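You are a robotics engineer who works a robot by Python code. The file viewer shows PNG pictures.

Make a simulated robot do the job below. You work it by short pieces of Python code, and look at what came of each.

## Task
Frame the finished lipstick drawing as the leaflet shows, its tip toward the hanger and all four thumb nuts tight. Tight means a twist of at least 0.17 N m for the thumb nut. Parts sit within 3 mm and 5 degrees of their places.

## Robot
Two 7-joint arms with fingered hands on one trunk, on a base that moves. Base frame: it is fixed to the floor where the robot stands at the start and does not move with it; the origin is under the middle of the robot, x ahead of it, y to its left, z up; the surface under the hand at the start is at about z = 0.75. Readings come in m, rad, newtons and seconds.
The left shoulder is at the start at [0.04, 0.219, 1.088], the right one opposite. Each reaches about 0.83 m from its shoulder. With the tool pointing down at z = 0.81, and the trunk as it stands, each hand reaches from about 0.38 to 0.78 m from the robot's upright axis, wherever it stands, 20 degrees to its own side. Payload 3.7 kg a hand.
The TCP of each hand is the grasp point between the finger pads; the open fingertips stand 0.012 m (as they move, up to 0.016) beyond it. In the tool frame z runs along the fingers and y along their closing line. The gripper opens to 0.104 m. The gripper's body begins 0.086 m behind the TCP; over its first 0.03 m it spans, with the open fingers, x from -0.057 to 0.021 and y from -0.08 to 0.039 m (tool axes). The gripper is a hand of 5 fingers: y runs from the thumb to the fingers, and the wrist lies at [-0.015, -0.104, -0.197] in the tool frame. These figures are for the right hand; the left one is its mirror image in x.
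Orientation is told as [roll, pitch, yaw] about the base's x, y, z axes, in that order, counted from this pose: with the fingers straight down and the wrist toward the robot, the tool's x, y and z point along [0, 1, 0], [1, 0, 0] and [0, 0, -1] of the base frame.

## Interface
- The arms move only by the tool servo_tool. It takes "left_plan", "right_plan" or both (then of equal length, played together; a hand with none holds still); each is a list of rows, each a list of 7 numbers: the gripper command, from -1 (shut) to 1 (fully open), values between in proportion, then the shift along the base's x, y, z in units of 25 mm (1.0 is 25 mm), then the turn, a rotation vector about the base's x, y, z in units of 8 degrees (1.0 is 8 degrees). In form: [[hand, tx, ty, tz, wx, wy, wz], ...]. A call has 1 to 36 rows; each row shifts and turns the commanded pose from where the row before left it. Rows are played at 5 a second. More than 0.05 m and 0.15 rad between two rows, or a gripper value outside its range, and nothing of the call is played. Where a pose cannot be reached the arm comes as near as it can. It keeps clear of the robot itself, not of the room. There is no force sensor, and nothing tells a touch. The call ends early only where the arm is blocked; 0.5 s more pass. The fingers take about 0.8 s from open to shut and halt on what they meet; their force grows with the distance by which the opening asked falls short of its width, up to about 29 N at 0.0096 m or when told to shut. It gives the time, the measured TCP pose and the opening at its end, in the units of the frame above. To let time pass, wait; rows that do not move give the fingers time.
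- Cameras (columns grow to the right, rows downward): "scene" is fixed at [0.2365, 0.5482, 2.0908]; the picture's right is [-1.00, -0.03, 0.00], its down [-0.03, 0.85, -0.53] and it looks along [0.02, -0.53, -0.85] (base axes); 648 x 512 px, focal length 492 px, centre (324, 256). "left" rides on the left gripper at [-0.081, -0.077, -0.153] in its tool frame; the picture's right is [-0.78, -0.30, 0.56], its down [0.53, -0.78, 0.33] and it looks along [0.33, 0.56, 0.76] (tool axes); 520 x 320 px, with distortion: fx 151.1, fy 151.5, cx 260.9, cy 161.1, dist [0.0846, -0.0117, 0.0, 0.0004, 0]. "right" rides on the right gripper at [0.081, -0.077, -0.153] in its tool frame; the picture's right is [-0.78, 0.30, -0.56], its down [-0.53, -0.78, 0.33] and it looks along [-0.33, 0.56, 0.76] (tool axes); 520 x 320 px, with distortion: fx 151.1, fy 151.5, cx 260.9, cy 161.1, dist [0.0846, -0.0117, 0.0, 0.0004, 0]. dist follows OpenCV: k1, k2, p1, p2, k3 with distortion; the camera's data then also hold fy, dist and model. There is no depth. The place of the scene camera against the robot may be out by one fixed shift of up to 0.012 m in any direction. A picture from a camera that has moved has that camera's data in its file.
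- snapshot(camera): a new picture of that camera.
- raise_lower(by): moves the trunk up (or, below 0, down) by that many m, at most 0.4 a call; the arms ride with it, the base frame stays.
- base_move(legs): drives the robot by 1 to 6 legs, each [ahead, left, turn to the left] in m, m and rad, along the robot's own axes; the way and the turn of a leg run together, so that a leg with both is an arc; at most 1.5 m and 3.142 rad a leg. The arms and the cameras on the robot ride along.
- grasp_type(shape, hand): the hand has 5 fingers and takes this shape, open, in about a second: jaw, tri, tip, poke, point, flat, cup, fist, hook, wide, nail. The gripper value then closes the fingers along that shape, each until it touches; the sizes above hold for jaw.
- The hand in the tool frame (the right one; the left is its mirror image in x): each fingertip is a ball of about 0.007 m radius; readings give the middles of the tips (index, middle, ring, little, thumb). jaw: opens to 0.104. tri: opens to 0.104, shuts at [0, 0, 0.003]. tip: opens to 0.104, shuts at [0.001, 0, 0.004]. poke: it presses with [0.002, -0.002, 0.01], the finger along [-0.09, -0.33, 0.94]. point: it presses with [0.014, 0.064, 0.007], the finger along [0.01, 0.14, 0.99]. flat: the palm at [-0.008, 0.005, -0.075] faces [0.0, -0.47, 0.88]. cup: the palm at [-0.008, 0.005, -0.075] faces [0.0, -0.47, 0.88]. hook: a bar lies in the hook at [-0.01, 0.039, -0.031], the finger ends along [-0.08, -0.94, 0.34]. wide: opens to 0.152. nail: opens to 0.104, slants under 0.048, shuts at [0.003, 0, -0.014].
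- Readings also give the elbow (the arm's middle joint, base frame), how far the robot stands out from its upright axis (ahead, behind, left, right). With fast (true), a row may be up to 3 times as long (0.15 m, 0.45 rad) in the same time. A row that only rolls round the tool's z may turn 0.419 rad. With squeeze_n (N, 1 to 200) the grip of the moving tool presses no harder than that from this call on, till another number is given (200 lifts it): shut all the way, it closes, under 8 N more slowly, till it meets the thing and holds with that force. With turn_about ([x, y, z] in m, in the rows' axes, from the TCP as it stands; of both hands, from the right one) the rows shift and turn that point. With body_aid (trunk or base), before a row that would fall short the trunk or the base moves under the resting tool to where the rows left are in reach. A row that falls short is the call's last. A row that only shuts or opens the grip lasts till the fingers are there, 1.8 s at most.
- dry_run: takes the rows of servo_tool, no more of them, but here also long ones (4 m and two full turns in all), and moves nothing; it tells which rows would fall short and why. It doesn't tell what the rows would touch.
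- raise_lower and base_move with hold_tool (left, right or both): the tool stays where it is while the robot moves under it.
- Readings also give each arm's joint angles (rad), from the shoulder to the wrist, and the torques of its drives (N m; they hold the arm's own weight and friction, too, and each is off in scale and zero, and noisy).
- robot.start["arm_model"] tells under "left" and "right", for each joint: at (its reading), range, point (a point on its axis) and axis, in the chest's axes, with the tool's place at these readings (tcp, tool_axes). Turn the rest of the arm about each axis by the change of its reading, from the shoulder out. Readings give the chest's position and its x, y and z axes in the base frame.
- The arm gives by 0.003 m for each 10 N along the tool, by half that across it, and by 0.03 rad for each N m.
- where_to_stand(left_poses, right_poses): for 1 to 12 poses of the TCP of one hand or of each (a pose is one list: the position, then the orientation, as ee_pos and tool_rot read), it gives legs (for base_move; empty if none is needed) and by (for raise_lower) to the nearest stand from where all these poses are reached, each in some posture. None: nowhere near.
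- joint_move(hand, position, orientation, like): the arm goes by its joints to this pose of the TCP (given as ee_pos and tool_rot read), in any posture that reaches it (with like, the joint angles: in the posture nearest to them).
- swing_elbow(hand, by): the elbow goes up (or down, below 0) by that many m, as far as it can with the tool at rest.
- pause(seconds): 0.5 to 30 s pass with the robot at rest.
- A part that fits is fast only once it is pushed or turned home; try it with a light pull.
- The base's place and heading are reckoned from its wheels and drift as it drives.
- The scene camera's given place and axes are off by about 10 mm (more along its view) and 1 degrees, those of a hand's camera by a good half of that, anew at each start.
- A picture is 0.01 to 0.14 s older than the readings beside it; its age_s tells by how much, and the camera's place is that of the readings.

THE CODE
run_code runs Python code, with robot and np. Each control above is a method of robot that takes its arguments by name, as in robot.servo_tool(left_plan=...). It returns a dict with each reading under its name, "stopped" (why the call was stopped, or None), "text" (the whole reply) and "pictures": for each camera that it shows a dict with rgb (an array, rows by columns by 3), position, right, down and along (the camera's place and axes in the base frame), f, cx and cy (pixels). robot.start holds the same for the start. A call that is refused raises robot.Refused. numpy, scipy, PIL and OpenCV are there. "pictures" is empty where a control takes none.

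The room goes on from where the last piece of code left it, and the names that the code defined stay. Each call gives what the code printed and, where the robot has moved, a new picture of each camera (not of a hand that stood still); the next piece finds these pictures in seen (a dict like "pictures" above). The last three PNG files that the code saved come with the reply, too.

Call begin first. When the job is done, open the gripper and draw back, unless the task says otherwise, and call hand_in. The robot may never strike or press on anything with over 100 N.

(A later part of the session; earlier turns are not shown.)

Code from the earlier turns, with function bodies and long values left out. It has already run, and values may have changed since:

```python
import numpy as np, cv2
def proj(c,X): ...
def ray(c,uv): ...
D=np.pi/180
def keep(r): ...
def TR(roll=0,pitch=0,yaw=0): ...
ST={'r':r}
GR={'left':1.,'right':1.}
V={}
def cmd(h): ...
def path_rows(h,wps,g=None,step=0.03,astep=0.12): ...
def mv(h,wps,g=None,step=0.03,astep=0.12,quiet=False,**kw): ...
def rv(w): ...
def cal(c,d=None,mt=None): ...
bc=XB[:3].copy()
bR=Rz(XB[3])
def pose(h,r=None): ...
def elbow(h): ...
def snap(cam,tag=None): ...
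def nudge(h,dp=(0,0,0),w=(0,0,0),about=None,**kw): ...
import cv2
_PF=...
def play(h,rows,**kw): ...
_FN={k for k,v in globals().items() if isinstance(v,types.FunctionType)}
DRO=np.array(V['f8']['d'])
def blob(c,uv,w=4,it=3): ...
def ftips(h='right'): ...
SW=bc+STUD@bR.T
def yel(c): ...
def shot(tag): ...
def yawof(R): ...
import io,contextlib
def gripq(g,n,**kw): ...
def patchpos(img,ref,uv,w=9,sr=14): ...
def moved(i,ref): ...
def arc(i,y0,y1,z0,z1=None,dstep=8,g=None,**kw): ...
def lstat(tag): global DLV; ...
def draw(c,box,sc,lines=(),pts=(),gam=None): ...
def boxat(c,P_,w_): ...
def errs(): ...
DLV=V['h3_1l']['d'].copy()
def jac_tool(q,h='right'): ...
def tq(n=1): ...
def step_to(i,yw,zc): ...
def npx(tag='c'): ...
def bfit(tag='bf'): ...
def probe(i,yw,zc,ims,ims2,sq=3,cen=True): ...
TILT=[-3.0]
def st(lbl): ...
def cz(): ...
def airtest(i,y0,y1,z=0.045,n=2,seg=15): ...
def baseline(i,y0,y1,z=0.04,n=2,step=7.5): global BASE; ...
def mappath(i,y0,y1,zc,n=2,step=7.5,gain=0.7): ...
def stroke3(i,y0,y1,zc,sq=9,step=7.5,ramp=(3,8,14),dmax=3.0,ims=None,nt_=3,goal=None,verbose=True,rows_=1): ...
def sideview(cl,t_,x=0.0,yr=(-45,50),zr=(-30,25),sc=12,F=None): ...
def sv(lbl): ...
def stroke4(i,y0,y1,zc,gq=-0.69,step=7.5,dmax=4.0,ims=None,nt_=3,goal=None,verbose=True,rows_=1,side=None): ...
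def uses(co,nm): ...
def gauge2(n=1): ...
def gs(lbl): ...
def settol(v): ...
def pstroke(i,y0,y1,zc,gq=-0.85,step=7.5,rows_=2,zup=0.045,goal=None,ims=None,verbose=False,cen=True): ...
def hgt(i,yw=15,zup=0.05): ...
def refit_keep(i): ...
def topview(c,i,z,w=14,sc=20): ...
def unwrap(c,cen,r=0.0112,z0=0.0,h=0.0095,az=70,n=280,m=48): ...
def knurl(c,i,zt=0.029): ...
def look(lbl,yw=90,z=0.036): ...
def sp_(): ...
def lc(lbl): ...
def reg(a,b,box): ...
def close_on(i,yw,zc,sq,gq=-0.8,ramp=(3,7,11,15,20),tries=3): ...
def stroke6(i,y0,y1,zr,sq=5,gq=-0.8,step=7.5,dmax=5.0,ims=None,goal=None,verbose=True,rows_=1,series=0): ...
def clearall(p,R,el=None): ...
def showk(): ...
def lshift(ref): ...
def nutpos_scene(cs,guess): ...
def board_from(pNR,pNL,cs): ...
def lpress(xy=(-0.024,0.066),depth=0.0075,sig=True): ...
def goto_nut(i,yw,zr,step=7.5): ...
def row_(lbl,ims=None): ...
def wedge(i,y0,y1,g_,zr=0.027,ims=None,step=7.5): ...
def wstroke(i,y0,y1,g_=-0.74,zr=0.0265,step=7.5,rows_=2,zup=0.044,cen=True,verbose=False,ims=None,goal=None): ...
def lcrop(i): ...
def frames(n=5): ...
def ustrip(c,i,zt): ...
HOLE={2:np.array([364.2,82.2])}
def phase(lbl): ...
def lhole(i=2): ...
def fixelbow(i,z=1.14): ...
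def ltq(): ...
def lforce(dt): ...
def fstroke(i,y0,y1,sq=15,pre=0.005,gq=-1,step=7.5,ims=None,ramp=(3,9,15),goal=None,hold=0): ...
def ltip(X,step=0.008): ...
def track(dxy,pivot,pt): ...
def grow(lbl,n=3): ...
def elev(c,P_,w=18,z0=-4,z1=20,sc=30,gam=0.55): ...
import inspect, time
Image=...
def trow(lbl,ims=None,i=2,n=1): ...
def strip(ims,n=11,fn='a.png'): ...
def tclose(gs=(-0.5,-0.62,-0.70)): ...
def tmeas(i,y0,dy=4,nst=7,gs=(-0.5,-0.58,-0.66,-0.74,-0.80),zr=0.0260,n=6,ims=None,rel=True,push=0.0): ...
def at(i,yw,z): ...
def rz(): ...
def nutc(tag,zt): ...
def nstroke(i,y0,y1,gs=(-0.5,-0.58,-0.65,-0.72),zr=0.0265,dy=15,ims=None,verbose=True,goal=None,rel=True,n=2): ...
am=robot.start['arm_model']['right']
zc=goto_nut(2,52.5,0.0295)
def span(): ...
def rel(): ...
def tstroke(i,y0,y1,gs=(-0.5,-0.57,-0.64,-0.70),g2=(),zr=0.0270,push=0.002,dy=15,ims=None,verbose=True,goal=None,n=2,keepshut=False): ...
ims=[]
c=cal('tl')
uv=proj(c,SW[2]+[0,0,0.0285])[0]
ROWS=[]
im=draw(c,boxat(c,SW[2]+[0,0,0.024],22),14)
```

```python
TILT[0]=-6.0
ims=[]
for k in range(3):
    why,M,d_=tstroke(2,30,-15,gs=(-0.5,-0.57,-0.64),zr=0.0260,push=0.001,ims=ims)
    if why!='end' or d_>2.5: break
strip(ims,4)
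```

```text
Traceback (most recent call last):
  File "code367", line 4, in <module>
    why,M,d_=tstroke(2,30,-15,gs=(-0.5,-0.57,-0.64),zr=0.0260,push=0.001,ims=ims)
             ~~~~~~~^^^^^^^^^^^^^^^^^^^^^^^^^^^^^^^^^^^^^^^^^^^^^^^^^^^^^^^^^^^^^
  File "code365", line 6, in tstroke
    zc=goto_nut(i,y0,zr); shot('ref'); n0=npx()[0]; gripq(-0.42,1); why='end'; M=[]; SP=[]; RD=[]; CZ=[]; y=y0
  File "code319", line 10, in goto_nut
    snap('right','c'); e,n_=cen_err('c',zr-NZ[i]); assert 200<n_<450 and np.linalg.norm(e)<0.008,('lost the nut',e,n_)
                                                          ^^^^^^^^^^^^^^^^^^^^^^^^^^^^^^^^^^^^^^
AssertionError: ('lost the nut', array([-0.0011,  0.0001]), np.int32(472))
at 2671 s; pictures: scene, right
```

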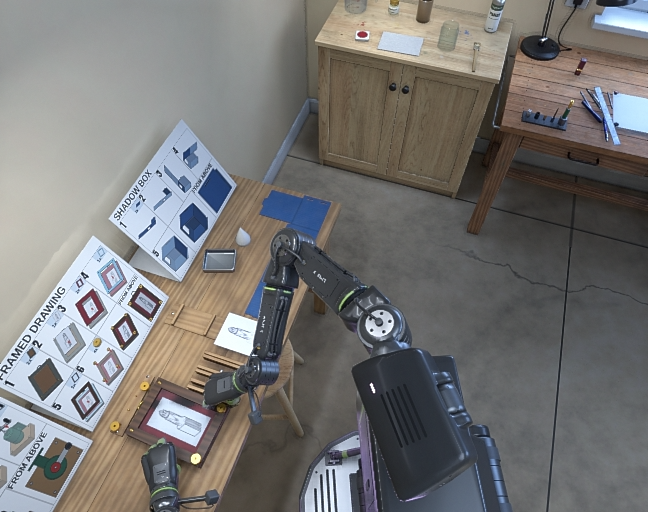

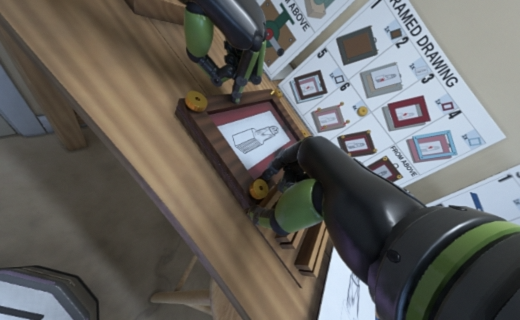

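```python
snap('right','c'); V['c']['d']=DRO.copy(); c=cal('c'); g=np.asarray(c['rgb']).astype(np.float32); Y=yel(c)
m=(Y>0.2)&(g[...,1]>1.35*g[...,2])&(g[...,0]>0.95*g[...,1])
bx=(238,165,288,215); cr=lambda a: cv2.resize(np.ascontiguousarray(a[bx[1]:bx[3],bx[0]:bx[2]]),None,fx=8,fy=8,interpolation=cv2.INTER_NEAREST)
g3=lambda a: np.repeat(np.clip(a*255,0,255).astype(np.uint8)[...,None],3,2)
Image.fromarray(np.hstack([cr(c['rgb']),cr(g3(m*1.0)),cr(g3(Y*1.5)),cr(g3((g[...,1]/(g[...,2]+1)-1)/1.5))])).save('/tmp/a.png')
```

```text
at 2671 s; pictures: a.png
```

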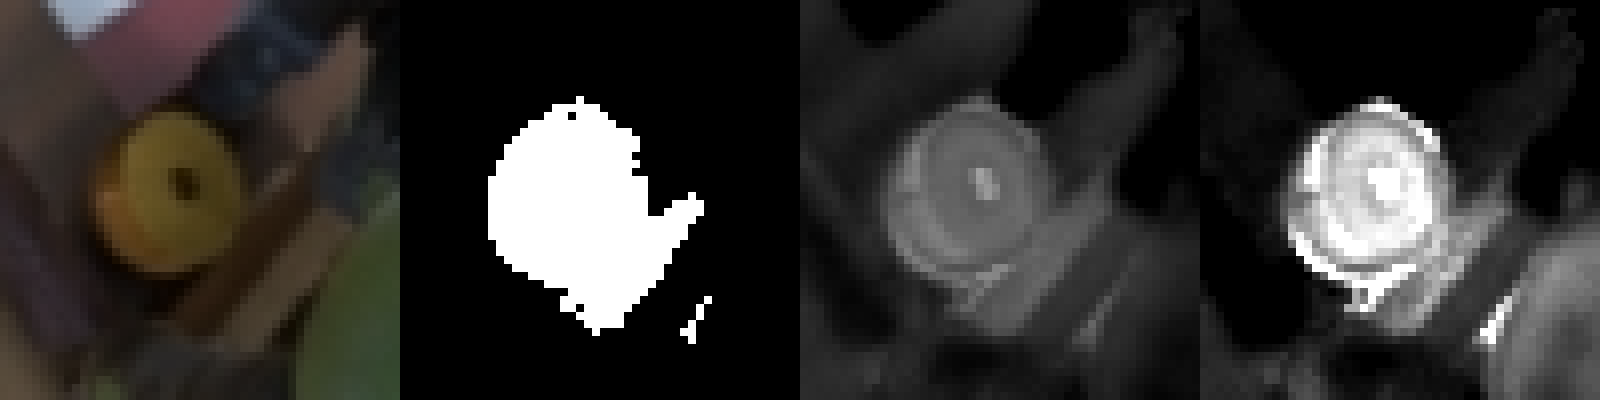

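```python
def nmask(c,uv0):
    g=np.asarray(c['rgb']).astype(np.float32); Y=yel(c); yy,xx=np.mgrid[:320,:520]; rr=np.hypot(xx-uv0[0],yy-uv0[1])
    m=(Y>0.2)&(g[...,1]>1.6*g[...,2])&(g[...,0]>0.95*g[...,1])&(rr<22); d=g[...,1]-g[...,2]
    if m.sum()<30: return m
    core=m&(g[...,1]>0.7*g[...,0])
    if core.sum()<20: return core
    lev=np.median(d[core]); m&=d>0.55*lev
    m=cv2.morphologyEx(m.astype(np.uint8),cv2.MORPH_CLOSE,np.ones((5,5))); m=cv2.morphologyEx(m,cv2.MORPH_OPEN,cv2.getStructuringElement(cv2.MORPH_ELLIPSE,(7,7)))
    return m>0
def nutc0(tag,zt):
    V[tag]['d']=DRO.copy(); c=cal(tag); t_=c['tool']; uv0=proj(c,t_[0]+t_[1]@[0,0,zt+0.005])[0]; m=nmask(c,uv0)
    n_,lab,st,ce=cv2.connectedComponentsWithStats(m.astype(np.uint8))
    if n_<2: return None,0
    k=1+st[1:,4].argmax(); d=np.ravel(ray(c,np.array([ce[k]]))); o=c['position']; zz=t_[1][:,2]; g_=t_[0]+zz*(zt+0.0045); s_=((g_-o)@zz)/(d@zz); nt=t_[1].T@(o+s_*d-t_[0]); nt[2]=zt
    return nt,st[k,4]
print(nutc('c',-0.003)); t_=c['tool']; m=nmask(c,proj(c,t_[0]+t_[1]@[0,0,0.002])[0])
im=cr(c['rgb']).astype(float)*1.8; mm=cr(m.astype(np.uint8)); ed=cv2.morphologyEx(mm,cv2.MORPH_GRADIENT,np.ones((3,3)))>0; im[ed]=(255,0,255)
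F=t_[0]+ftips()@t_[1].T
for u in proj(c,F[[0,4]]): cv2.circle(im,(int((u[0]-bx[0]+0.5)*8),int((u[1]-bx[1]+0.5)*8)),3,(0,255,255),-1)
Image.fromarray(np.clip(im,0,255).astype(np.uint8)).save('/tmp/a.png')
```

```text
(array([ 0.0056,  0.0018, -0.003 ]), np.int32(295))
at 2671 s; pictures: a.png
```

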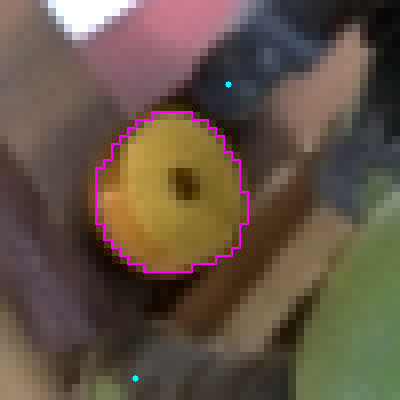

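```python
NREF=np.array([0.0009,0.0006])
zc=goto_nut(2,45,0.0295); mappath(2,45,-15,zc,n=2)
ims=[]
for k in range(3):
    why,M,d_=tstroke(2,30,-15,gs=(-0.5,-0.57,-0.64),zr=0.0260,push=0.001,ims=ims)
    if why!='end' or d_>2.5: break
strip(ims,4)
```

```text
e [[1.3, 1.7, 0.4, -0.2, 0.1, 0.4, 1.2, 0.1, 0.1], [0.7, 1.3, 0.3, -0.1, -1.7, -2.2, -2.5, -3.7, -4.2]] ez [2.1, 1.6, 0.1, 0.3, -0.2, -0.3, 0.1, -0.1, 0.8]
e [[1.2, 0.7, 0.7, -0.6, -0.3, -0.5, 1.1, 1.4, -0.2], [-1.3, -1.3, -1.1, -0.1, -0.4, -0.5, -0.1, 0.1, 0.8]] ez [0.1, 0.4, -0.0, 0.8, 0.9, 0.7, 1.1, 1.1, 0.1]
{45.0: [0.6, 1.2], 37.5: [0.6, 0.7], 30.0: [0.3, 0.7], 22.5: [0.4, 0.0], 15.0: [0.1, -0.1], 7.5: [0.1, -0.7], 0.0: [-0.0, -0.4], -7.5: [0.1, -0.4], -15.0: [-0.3, -0.3]}
end Mz [-0.02, -0.07, -0.06, 0.1] span [33, 34, 36] read [25, 25, 25] cz [-1, 2, 2] moved 0.2 0.99 elbow z 1.06 14 s
  30       nut [-0.8  1.3] span 32.1 open 20.4 read 24.0 ye -0.30 t567 [-0.41 -0.15 -0.06] Mz -0.02 F [-1. -0.  3.] tips [[1.9, 14.7, 4.5], [0.2, -17.4, 3.2]] [1.0, -0.7]
  15       nut [-1.4  2. ] span 32.7 open 20.3 read 25.3 ye -0.06 t567 [-0.55  0.14 -0.08] Mz -0.07 F [ 0. -1.  1.] tips [[1.9, 14.7, 4.5], [-0.6, -18.0, 2.9]] [0.2, 0.2]
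  0        nut [-1.3  1.8] span 33.6 open 20.0 read 25.5 ye 0.14 t567 [-0.98 -0.08 -0.04] Mz -0.06 F [1. 2. 2.] tips [[1.9, 14.7, 4.5], [-0.3, -18.9, 3.1]] [0.1, 0.0]
  -15      nut [-1.6  2.9] span 36.5 open 22.7 read 24.9 ye -0.04 t567 [-0.73 -0.39 -0.03] Mz 0.10 F [0. 2. 4.] tips [[1.5, 17.5, 3.7], [0.0, -19.0, 3.8]] [0.0, -0.0]
end Mz [-0.02, 0.0, 0.0, 0.02] span [33, 33, 30] read [25, 26, 27] cz [-2, -3, -1] moved 1.5 0.98 elbow z 1.07 16 s
  30       nut [-0.   2.3] span 36.0 open 19.7 read 25.5 ye -0.11 t567 [-0.5  -0.24 -0.16] Mz -0.02 F [-0.  4.  8.] tips [[1.8, 17.7, 4.2], [-0.7, -18.3, 2.7]] [-0.3, -0.3]
  15       nut [0.  2.1] span 32.8 open 17.9 read 25.1 ye -0.06 t567 [-0.85 -0.14  0.06] Mz 0.00 F [-0.  3.  5.] tips [[0.9, 15.6, 3.6], [0.1, -17.2, 3.3]] [1.1, -1.0]
  0        nut [0.4 1.5] span 33.1 open 16.5 read 26.1 ye -0.07 t567 [-0.93 -0.48 -0.07] Mz 0.00 F [1. 3. 5.] tips [[1.5, 15.0, 3.9], [-1.7, -18.1, 2.7]] [0.9, -1.2]
  -15      nut [2.1 0.6] span 30.1 open 15.6 read 26.6 ye -0.11 t567 [-1.02  0.68  0.11] Mz 0.02 F [4. 2. 8.] tips [[1.2, 13.8, 3.8], [-3.1, -16.3, 2.8]] [0.8, -0.7]
badgrip Mz [-0.01] span [] read [] cz [] moved 4.0 0.97 elbow z 1.11 11 s
  30       nut [ 9.6 -1. ] span 27.5 open 16.6 read 27.8 ye -0.53 t567 [-0.02  1.29  0.09] Mz -0.01 F [ 5.  0. 11.] tips [[0.7, 13.6, 4.1], [-2.2, -13.9, 1.8]] [-2.4, 3.0]
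at 2730 s; pictures: scene, right, a.png
```

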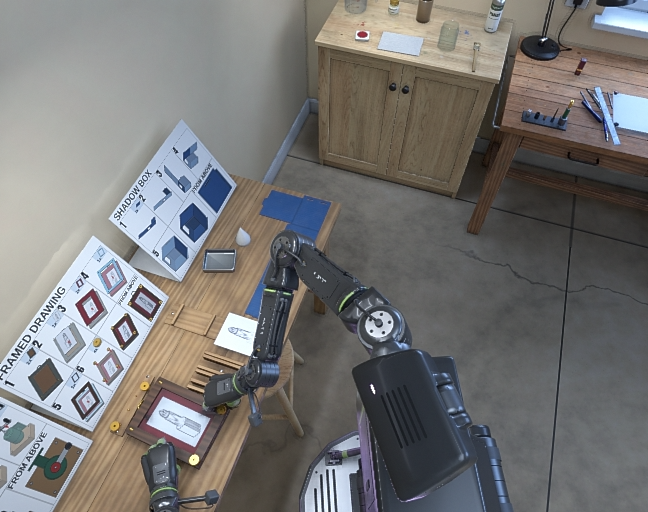

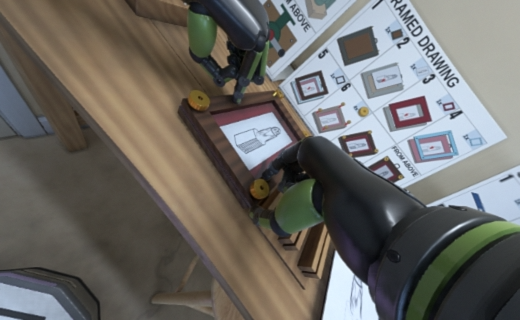

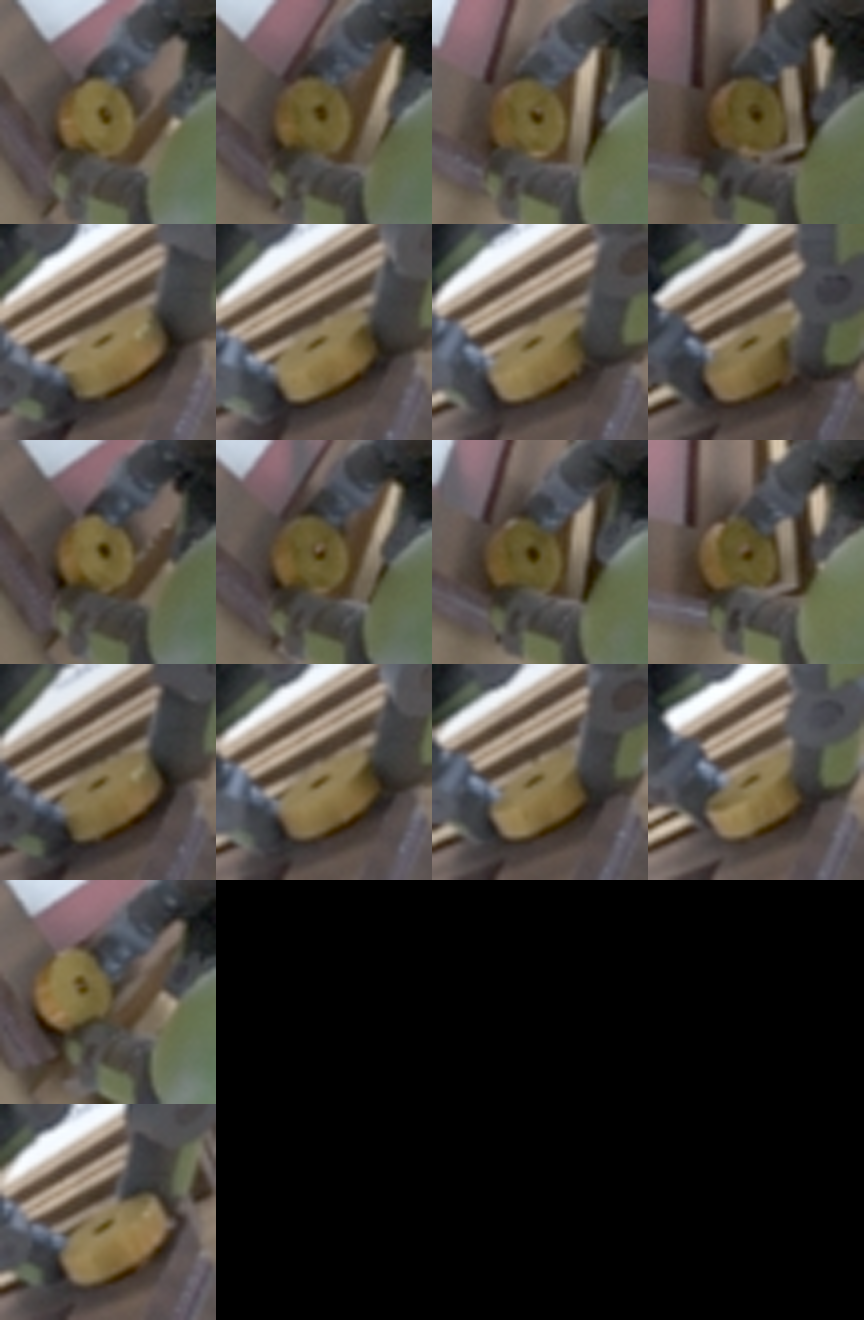

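```python
TILT[0]=-2.0
mv('right',[at(2,30,0.05)],step=0.005,quiet=True,g=-0.3)
def ltq(n=4):
    L_=[np.array(ST['r']['left_joint torques'])]
    for k in range(n-1): keep(robot.pause(seconds=0.5)); L_.append(np.array(ST['r']['left_joint torques']))
    return np.mean(L_,0)
bfit()
nudge('left',(0,0,0.016),step=0.004); nudge('left',(0,0,-0.003),step=0.003); T0=ltq(6); lstat('a')
nudge('left',(0,0,-0.013),step=0.003); lstat('b'); print(np.round(lforce(ltq()-T0),1))
shot('ref')
for k in range(8):
    nudge('left',(0.0005,-0.003,0),step=0.003); f=lforce(ltq(3)-T0); snap('right','c'); V['c']['d']=DRO.copy()
    o=patchpos(np.asarray(cal('c')['rgb']),np.asarray(cal('ref')['rgb']),proj(cal('ref'),SW[3]+[0,0,0.028])[0])
    p,R=pose('left'); tw=p+R@ftips('left')[0]
    print(k,'F',np.round(f,1),'err',np.round((p-cmd('left')[0])*1000,1),'tip',np.round(ftips('left')[0]*1000,1),'tipw',np.round(tw*1000,1),'board px',np.round(o[0],1))
    if (tw-bc)@bR[:,1]<0.058: break
```

```text
board [491.3 443.2] yaw -0.06 n [39] med 0.26
   studs moved [[5.5, -3.7], [-3.1, -4.0], [-3.5, 8.1], [5.1, 8.4]]
a cmd z 795.3 err [ 0.5 -0.1 -2.6] tip on board [-28.5  62.8  20.8] tip in tool [-2.8  0.2  3.5] tq [14.  -2.   6.3  4.7  0.2  0.4  0.2]
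b cmd z 782.3 err [ 2.3 -0.   5.4] tip on board [-27.7  63.6  16.4] tip in tool [-2.6 -0.7  2.9] tq [ 8.5  1.2 -0.1  1.3 -0.8  0.1  0. ]
[  2.1  -0.7 -13.2]
0 F [  1.9  -3.9 -13.5] err [1.5 2.7 7.9] tip [-2.1 -0.1  3.2] tipw [462.7 505.4 787.3] board px [ 0.1 -0. ]
Traceback (most recent call last):
  File "code371", line 12, in <module>
    nudge('left',(0.0005,-0.003,0),step=0.003); f=lforce(ltq(3)-T0); snap('right','c'); V['c']['d']=DRO.copy()
    ~~~~~^^^^^^^^^^^^^^^^^^^^^^^^^^^^^^^^^^^^^
  File "code60", line 6, in nudge
    return mv(h,[(p+a-Q@a+np.array(dp),Q@R)],**kw)
  File "code123", line 11, in play
    guard(); return _play0(h,rows,**kw)
    ~~~~~^^
  File "code154", line 17, in guard
    for k in _FN: assert isinstance(globals()[k],types.FunctionType), 'function %s was overwritten'%k
                         ~~~~~~~~~~^^^^^^^^^^^^^^^^^^^^^^^^^^^^^^^^^
AssertionError: function f was overwritten
at 2741 s; pictures: scene, right, a.png
```

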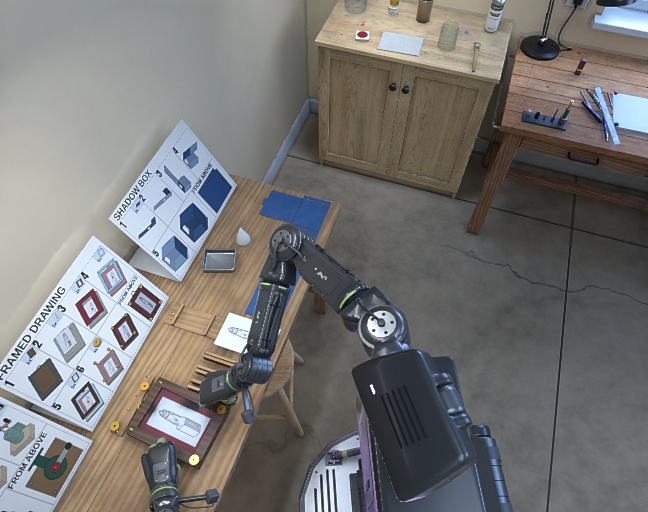

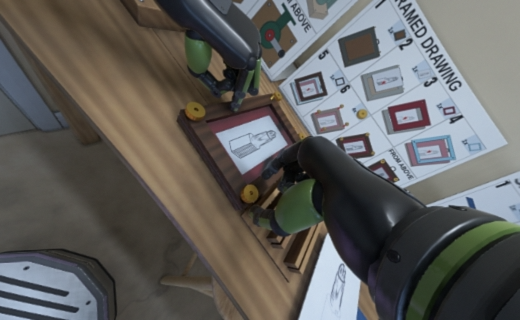

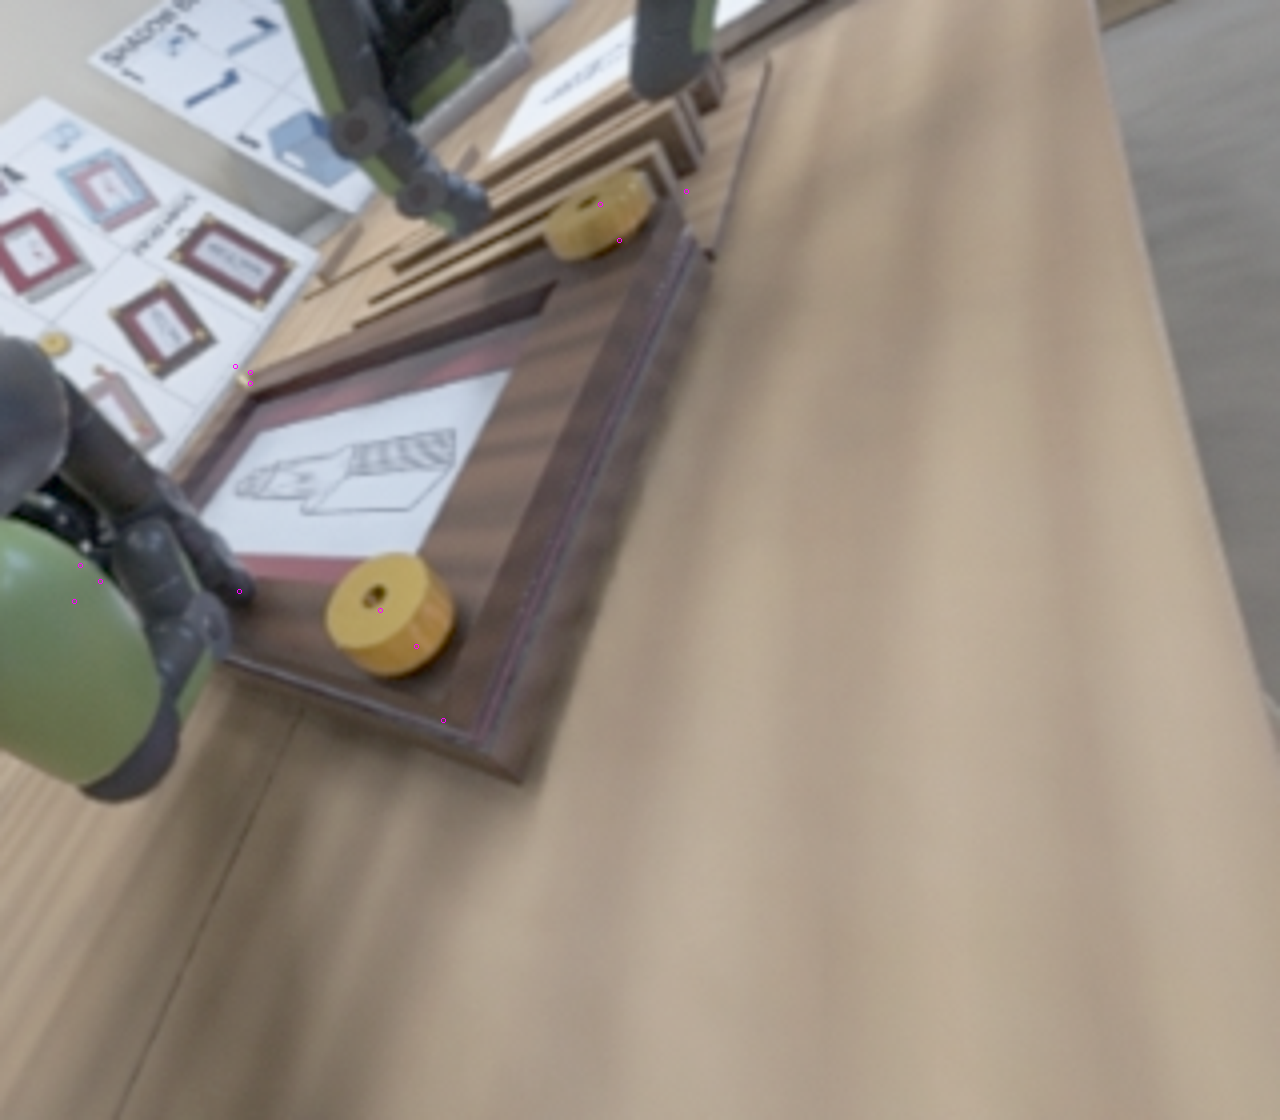

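```python
print(type(_FN))
for d_ in (_FN,_PF):
    if 'f' in d_:
        (d_.pop('f') if isinstance(d_,dict) else d_.remove('f'))
for k in range(7):
    nudge('left',(0.0005,-0.003,0),step=0.003); ff=lforce(ltq(3)-T0); snap('right','c'); V['c']['d']=DRO.copy()
    o=patchpos(np.asarray(cal('c')['rgb']),np.asarray(cal('ref')['rgb']),proj(cal('ref'),SW[3]+[0,0,0.028])[0])
    p,R=pose('left'); tw=p+R@ftips('left')[0]
    print(k,'F',np.round(ff,1),'err',np.round((p-cmd('left')[0])*1000,1),'tip',np.round(ftips('left')[0]*1000,1),'tipw',np.round(tw*1000,1),'board px',np.round(o[0],1))
    if tw[1]<0.5054-0.006-0.0005*np.linalg.norm(o[0]): break
```

```text
<class 'set'>
0 F [  1.7  -4.6 -12.8] err [3.2 1.2 7.3] tip [-2.1 -0.1  3.2] tipw [464.9 500.9 786.7] board px [-0.  0.]
1 F [  0.1  -5.6 -12.7] err [2.2 1.8 5.4] tip [-2.3  1.3  3.5] tipw [465.2 497.3 785.2] board px [0. 0.]
at 2744 s; pictures: scene, left
```

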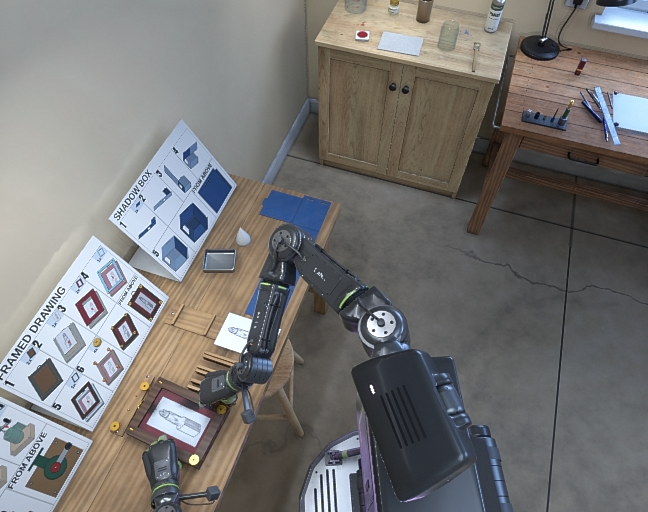

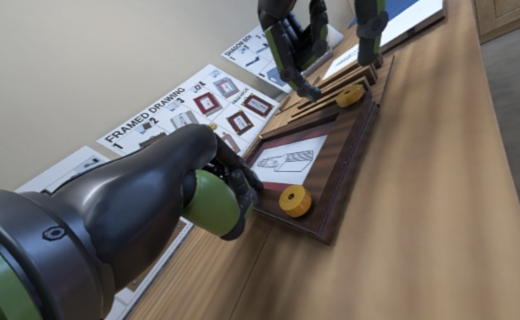

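```python
nudge('left',(0,0,0.012),step=0.004); lpress(xy=(-0.024,0.066),depth=0.0105)
def rforce(dt):
    J=jac_tool(np.array(ST['r']['right_joint angles']))[:,:3]; sg=np.array([0.8,0.8,0.6,0.6,0.12,0.12,0.07]); return pose('right')[1]@np.linalg.lstsq(J/sg[:,None],dt/sg,rcond=None)[0]
nudge('right',(0,0,0.012),step=0.006); gripq(0.1,2)
Rt=TR(0,0,0)@rv(np.array([-15*D,0,0])); th_=ftips()[4]; print(th_)
def thumb_to(x,y,z,step=0.004): return mv('right',[(bc+bR@[x,y,z]-Rt@th_,Rt)],step=step,quiet=True)
thumb_to(-0.124,-0.045,0.04,0.01); thumb_to(-0.124,-0.045,0.006); shot('ref')
print(np.round((pose('right')[0]+ftips()@pose('right')[1].T-bc)@bR*1000,1))
thumb_to(-0.122,-0.045,0.006); T0=tq(6)
for x in (-0.119,-0.116,-0.113,-0.110,-0.107,-0.104):
    thumb_to(x,-0.045,0.006); ff=rforce(tq(3)-T0); print(x,'F',np.round(ff,1),'err',np.round(errs()[0],1),'thumb',np.round(ftips()[4]*1000,1),lshift('refl'))
    if ff[0]>11: break
```

```text
l1 cmd z 794.3 err [ 2.   0.7 -0.7] tip on board [-26.5  53.7  20.8] tip in tool [-1.7  0.3  3.3] tq [13.9 -2.2  6.1  4.7  0.2  0.2  0.1]
[ 2.6 12.3 -0.8]
l2 cmd z 796.6 err [ 3.5 -1.3 -3.9] tip on board [-22.4  67.1  21.3] tip in tool [-1.6 -1.   3.2] tq [13.8 -2.8  5.8  5.3  0.2  0.2  0.1]
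l4 cmd z 783.8 err [ 2.5 -0.1  4.8] tip on board [-24.4  64.6  17.9] tip in tool [-2.7  0.7  2.8] tq [ 9.3 -0.6  1.8  0.7 -0.6  0.8 -0.1]
[ 0.0003 -0.0354  0.0032]
[[ -54.3  -44.8   24.5]
 [-105.3  -54.1   62.4]
 [-111.2  -68.6   70.1]
 [-112.9  -80.3   76.7]
 [-122.6  -44.4    6.1]]
-0.119 F [ 0.3 -0.2 -0.3] err [ 0.3  0.6 -0.1] thumb [  0.3 -35.4   3.2] [([-0.4, -1.4], 0.96)]
-0.116 F [ 1.2  0.  -1.1] err [ 1.9 -0.2 -0.3] thumb [  0.3 -37.7   3.1] [([-0.4, -1.3], 0.96)]
-0.113 F [ 2.   0.3 -0.5] err [0.5 1.8 0.4] thumb [ -0.3 -36.9   3.4] [([-0.4, -1.3], 0.97)]
-0.11 F [ 4.6 -0.  -0.6] err [-0.8  2.3  0. ] thumb [  0.3 -37.6   3.3] [([-0.6, -1.0], 0.97)]
-0.107 F [ 9.4  0.3 -1.6] err [-4.6  1.7  0.3] thumb [ -0.1 -39.1   3.4] [([1.3, 0.5], 0.96)]
-0.104 F [14.   0.5 -0.4] err [-7.4  1.5 -0.1] thumb [  1.1 -39.3   2.6] [([0.5, -0.1], 0.95)]
at 2768 s; pictures: scene, right, left, a.png
```

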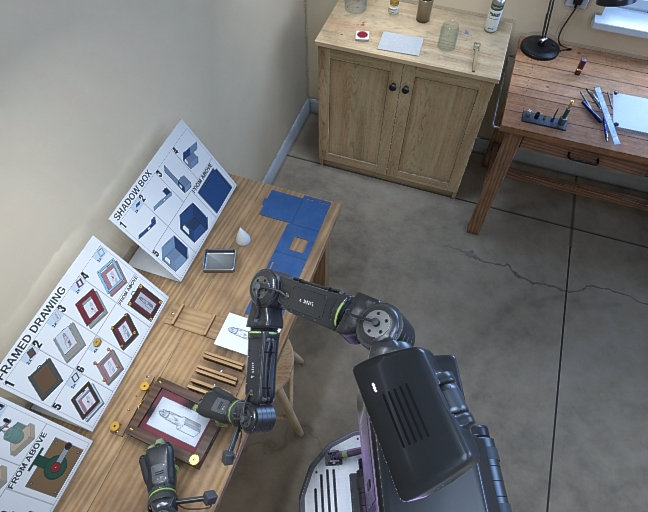

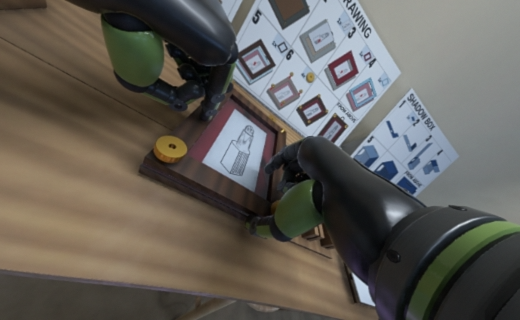

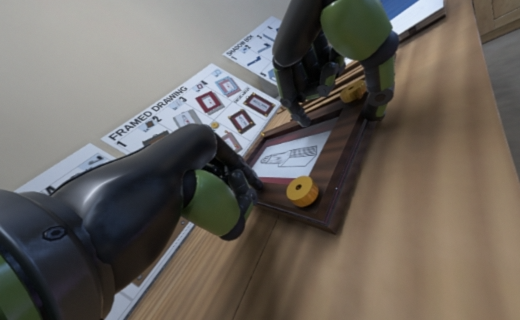

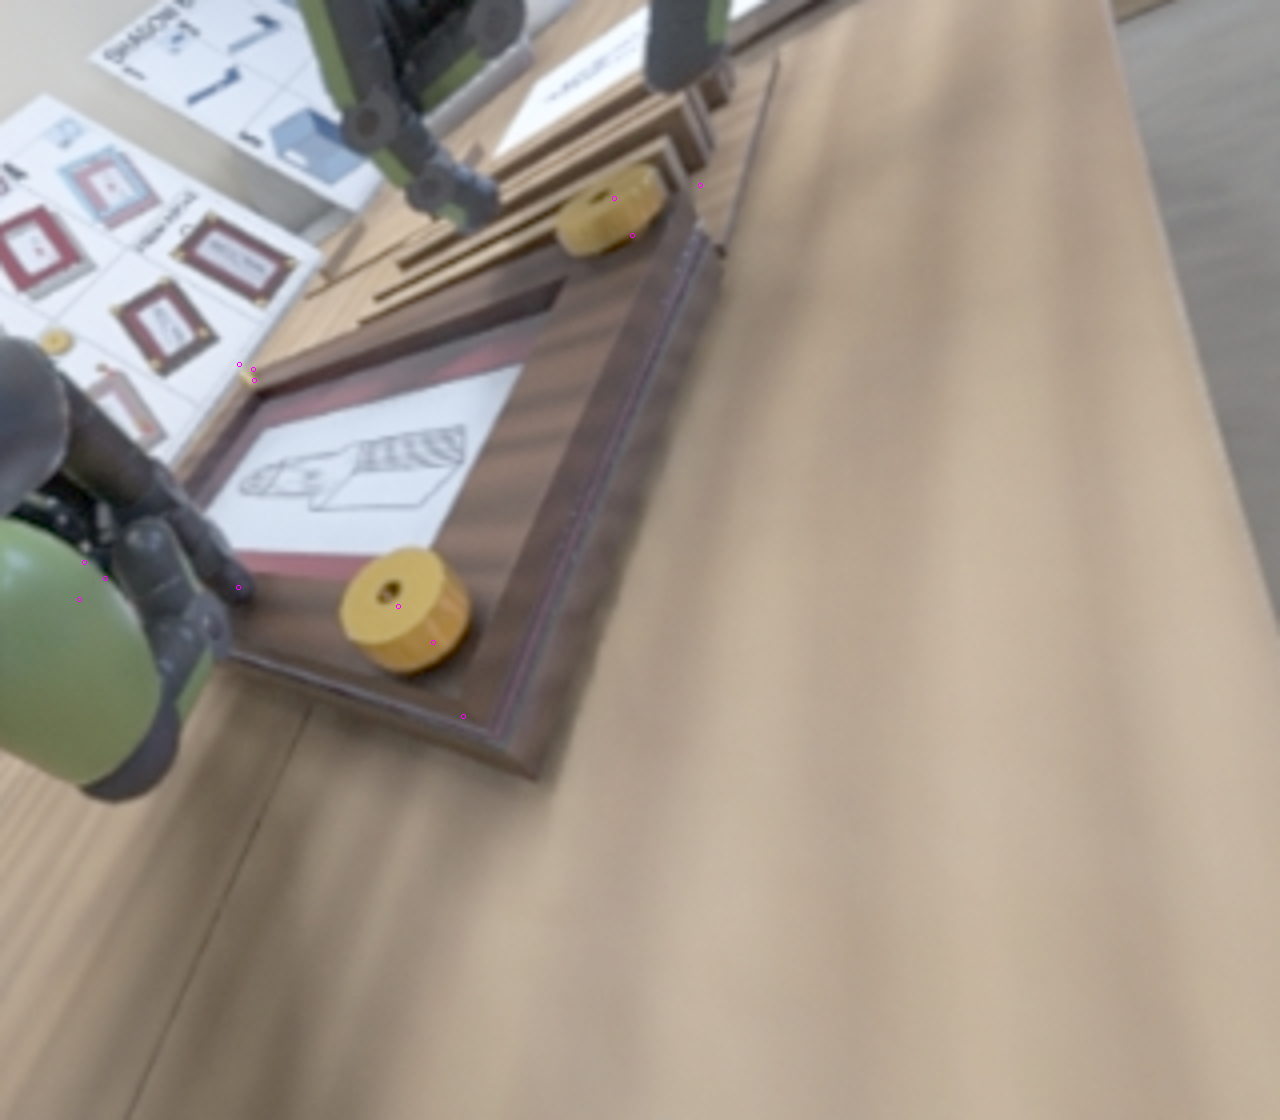

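```python
for y in (-0.048,-0.051,-0.054,-0.057,-0.060,-0.063,-0.066):
    thumb_to(-0.104,y,0.006); ff=rforce(tq(3)-T0); tw=(pose('right')[0]+pose('right')[1]@ftips()[4]-bc)@bR*1000
    print(y,'F',np.round(ff,1),'err',np.round(errs()[0],1),'thumb',np.round(ftips()[4]*1000,1),'at',np.round(tw,1),lshift('refl'))
    if abs(ff[1])>18 or ST['r']['stopped']: break
thumb_to(-0.124,y,0.006); print(np.round(rforce(tq(4)-T0),1)); thumb_to(-0.124,y,0.045,0.008)
```

```text
-0.048 F [16.5 -0.4 -1.8] err [-7.3  1.5 -1.4] thumb [  1.7 -38.3   3. ] at [-114.3  -45.2    4.5] [([0.1, -0.3], 0.97)]
-0.051 F [16.7 -2.5 -1.3] err [-8.3  3.6 -0.8] thumb [  1.1 -37.1   2.8] at [-114.2  -46.7    5.6] [([0.5, -0.8], 0.95)]
-0.054 F [16.7 -2.7 -1.9] err [-8.4  3.4  1.1] thumb [  0.8 -36.9   2.9] at [-114.   -50.     7.4] [([0.8, -1.1], 0.98)]
-0.057 F [16.3 -3.8 -1.6] err [-8.3  3.4 -0.3] thumb [  1.7 -36.6   3.4] at [-113.6  -52.2    5.7] [([0.9, -1.2], 0.97)]
-0.06 F [16.7 -4.6 -0.5] err [-8.6  3.4 -0.2] thumb [  3.3 -37.3   3.8] at [-114.5  -53.6    5.2] [([0.9, -1.3], 0.96)]
-0.063 F [16.2 -5.3 -0.2] err [-7.4  5.1  0.3] thumb [  0.8 -36.9   3.1] at [-113.   -57.4    6.5] [([0.9, -1.4], 0.94)]
-0.066 F [17.  -5.5 -1.2] err [-7.3  5.9 -0.5] thumb [  0.6 -37.6   3.3] at [-113.6  -59.7    5.3] [([1.3, -1.5], 0.94)]
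[ 0.4 -0.4 -0.2]
at 2785 s; pictures: scene, right
```

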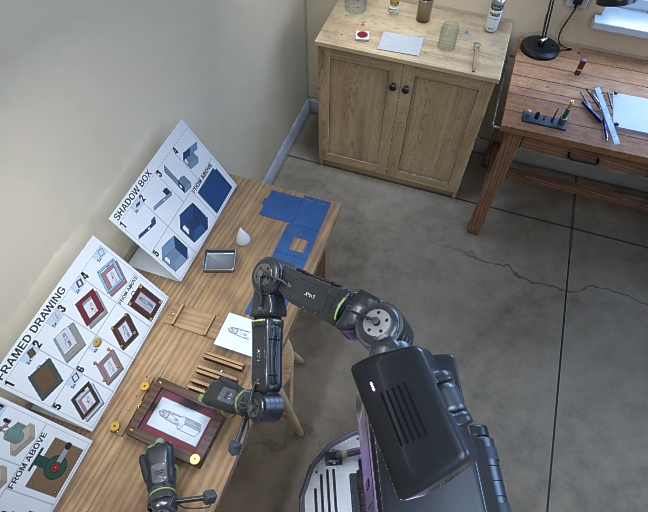

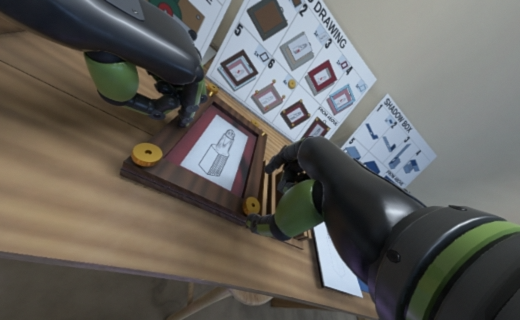

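```python
thumb_to(-0.124,-0.040,0.045,0.008); thumb_to(-0.124,-0.040,0.006,0.008); thumb_to(-0.124,-0.044,0.006); thumb_to(-0.121,-0.044,0.006); T0=tq(6); shot('ref')
thumb_to(-0.104,-0.044,0.006,0.004)
def rep(lbl):
    ff=rforce(np.array(ST['r']['right_joint torques'])-T0); tw=(pose('right')[0]+pose('right')[1]@ftips()[4]-bc)@bR*1000
    print(lbl,'t %.1f'%ST['r']['time_s'],'F',np.round(ff,1),'err',np.round(errs()[0],1),'thumb',np.round(ftips()[4]*1000,1),'at',np.round(tw,1))
rep('push'); keep(robot.pause(seconds=1.0)); rep('push')
thumb_to(-0.104,-0.059,0.006,0.02); rep('slide')
for k in range(8): keep(robot.pause(seconds=0.5 if k<5 else 2)); rep('rest')
print(lshift('refl'))
thumb_to(-0.124,-0.059,0.006); rep('off'); thumb_to(-0.124,-0.059,0.045,0.008)
```

```text
push t 2793.0 F [ 4.8  0.  -0.5] err [-2.3  1.3  0.1] thumb [ -1.  -43.2   2.9] at [-113.9  -43.8    4.5]
push t 2794.0 F [10.4  1.2 -1.1] err [-5.4  0.3 -0.7] thumb [ -0.2 -40.6   2.9] at [-114.6  -44.3    4.4]
slide t 2794.7 F [11.4 -6.2  1.4] err [-6.3  7.9 -1.5] thumb [  7.1 -37.6   2.2] at [-112.8  -44.3    5.2]
rest t 2795.2 F [12.5 -7.4  1.3] err [-7.8  7.8 -0.6] thumb [  5.3 -38.    2.9] at [-114.5  -46.2    5.4]
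rest t 2795.7 F [13.6 -8.9  0.3] err [-8.1  9.6 -2.1] thumb [  2.4 -36.8   2.9] at [-113.6  -47.2    4.2]
rest t 2796.2 F [13.8 -7.2 -1. ] err [-8.3  9.1 -2.1] thumb [  0.1 -36.6   2.8] at [-113.7  -50.     4.4]
rest t 2796.7 F [14.1 -6.4 -0.6] err [-7.1  6.8  0. ] thumb [ -1.3 -37.6   2.9] at [-113.4  -53.7    6.1]
rest t 2797.2 F [13.1 -5.2  0.3] err [-8.1  5.7 -1. ] thumb [ -1.3 -37.6   2.9] at [-114.5  -54.8    5.1]
rest t 2799.2 F [15.3 -1.4 -0.2] err [-9.2  4.1 -0.6] thumb [  0.3 -36.8   3.3] at [-114.7  -55.     5.4]
rest t 2801.2 F [13.9 -0.6 -0.1] err [-9.1  3.7 -0.5] thumb [  0.8 -36.5   2.7] at [-114.4  -54.9    6.2]
rest t 2803.2 F [15.5  0.1 -0.7] err [-7.5  3.3 -1.9] thumb [  0.8 -36.5   2.7] at [-112.9  -55.4    4.8]
[([-1.1, -3.3], 0.9)]
off t 2804.8 F [-0.6  0.1  0.6] err [ 0.7  2.1 -0.5] thumb [ -0.3 -35.3   3.5] at [-123.1  -57.4    5.2]
at 2806 s; pictures: scene, right
```

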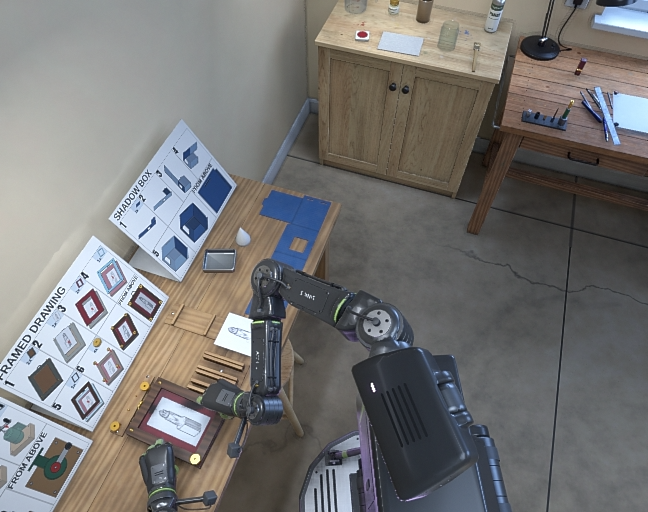

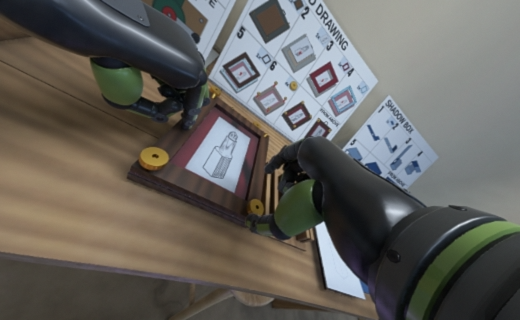

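```python
gripq(-0.3,2); TILT[0]=-2.0
bfit(); mv('right',[at(2,15,0.06)],step=0.01,astep=0.1,quiet=True); fixelbow(2)
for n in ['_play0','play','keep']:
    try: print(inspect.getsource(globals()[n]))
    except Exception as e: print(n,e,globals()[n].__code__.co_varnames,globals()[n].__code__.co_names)
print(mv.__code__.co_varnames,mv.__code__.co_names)
zc=goto_nut(2,60,0.0295); mappath(2,60,-15,zc,n=1)
```

```text
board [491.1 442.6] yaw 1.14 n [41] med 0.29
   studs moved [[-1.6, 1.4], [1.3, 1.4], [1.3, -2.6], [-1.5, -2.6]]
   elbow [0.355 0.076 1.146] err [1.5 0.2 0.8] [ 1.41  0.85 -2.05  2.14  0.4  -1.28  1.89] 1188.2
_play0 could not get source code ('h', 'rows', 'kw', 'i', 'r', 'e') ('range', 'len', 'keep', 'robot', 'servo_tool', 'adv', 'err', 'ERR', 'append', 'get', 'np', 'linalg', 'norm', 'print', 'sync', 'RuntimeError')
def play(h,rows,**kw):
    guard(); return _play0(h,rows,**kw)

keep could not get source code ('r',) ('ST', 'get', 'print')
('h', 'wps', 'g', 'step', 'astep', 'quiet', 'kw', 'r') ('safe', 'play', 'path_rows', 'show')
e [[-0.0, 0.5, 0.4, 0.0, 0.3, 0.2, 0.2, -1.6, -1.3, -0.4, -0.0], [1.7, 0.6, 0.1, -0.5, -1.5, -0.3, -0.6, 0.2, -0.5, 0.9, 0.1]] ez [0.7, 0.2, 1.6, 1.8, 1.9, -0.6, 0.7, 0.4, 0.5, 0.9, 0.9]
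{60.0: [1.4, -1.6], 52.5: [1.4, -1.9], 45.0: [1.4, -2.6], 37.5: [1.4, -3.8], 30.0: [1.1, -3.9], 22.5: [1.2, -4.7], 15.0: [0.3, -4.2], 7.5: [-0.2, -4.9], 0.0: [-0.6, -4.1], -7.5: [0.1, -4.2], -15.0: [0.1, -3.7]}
at 2822 s; pictures: scene, right, left
```

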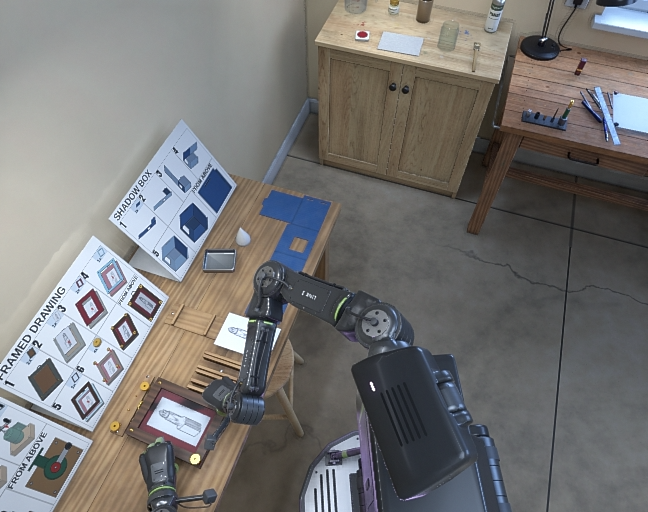

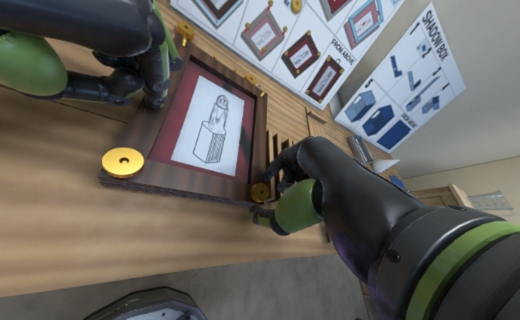

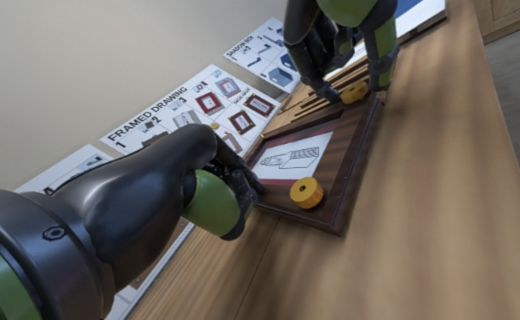

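```python
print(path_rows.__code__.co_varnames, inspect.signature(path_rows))
def sweep(i,ys,zc,g=None,fast=True):
    rows=path_rows('right',[at(i,y_,zc) for y_ in ys],GR['right'] if g is None else g,0.03,0.445)
    assert len(rows)==len(ys),len(rows)
    t_=ST['r']['time_s']; play('right',rows,**({'fast':True} if fast else {})); return ST['r']['time_s']-t_
mv('right',[at(2,-15,0.05)],step=0.006,quiet=True)
for ys,fast in ((list(np.arange(52,-13,-8)),False),([52,38,24,10,-4,-12],True),([50,30,10,-10],True),([36,12,-12],True)):
    arc(2,yawof(cmd('right')[1]),60,0.05); c0=cz(); dt=sweep(2,ys,0.05,fast=fast); ep,ew=errs(); w=gauge2()
    print(ys,'dt %.2f'%dt,'err',np.round(ep,1),np.round(ew,2),'cz %.1f %.1f'%(c0,cz()),'w',np.round(w,2),'t7 %.2f'%ST['r']['right_joint torques'][6],ST['r']['stopped'],'elbow',np.round(elbow('right'),2))
    keep(robot.pause(seconds=0.5)); ep,ew=errs(); print('      later',np.round(ep,1),np.round(ew,2))
```

```text
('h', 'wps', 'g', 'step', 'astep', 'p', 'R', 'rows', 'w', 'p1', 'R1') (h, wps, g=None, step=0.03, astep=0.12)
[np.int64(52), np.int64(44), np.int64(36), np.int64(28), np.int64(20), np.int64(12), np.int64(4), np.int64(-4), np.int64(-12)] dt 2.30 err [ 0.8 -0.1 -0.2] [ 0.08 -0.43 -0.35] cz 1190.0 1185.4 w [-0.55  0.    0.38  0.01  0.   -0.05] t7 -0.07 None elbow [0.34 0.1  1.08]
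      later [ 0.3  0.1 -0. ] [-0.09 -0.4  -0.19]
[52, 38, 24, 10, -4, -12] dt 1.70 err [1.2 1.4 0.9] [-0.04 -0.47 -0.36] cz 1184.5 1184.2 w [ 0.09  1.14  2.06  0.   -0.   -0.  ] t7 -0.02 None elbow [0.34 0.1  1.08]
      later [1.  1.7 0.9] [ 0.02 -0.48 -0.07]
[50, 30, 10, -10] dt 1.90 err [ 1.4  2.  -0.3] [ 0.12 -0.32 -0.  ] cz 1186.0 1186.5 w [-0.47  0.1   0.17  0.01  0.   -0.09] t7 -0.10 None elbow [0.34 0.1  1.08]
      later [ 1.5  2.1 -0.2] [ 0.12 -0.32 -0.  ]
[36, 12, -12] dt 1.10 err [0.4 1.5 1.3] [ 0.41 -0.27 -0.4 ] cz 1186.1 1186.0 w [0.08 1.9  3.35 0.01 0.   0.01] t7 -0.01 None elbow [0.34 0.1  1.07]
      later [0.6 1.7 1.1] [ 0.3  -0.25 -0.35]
at 2842 s; pictures: scene, right
```

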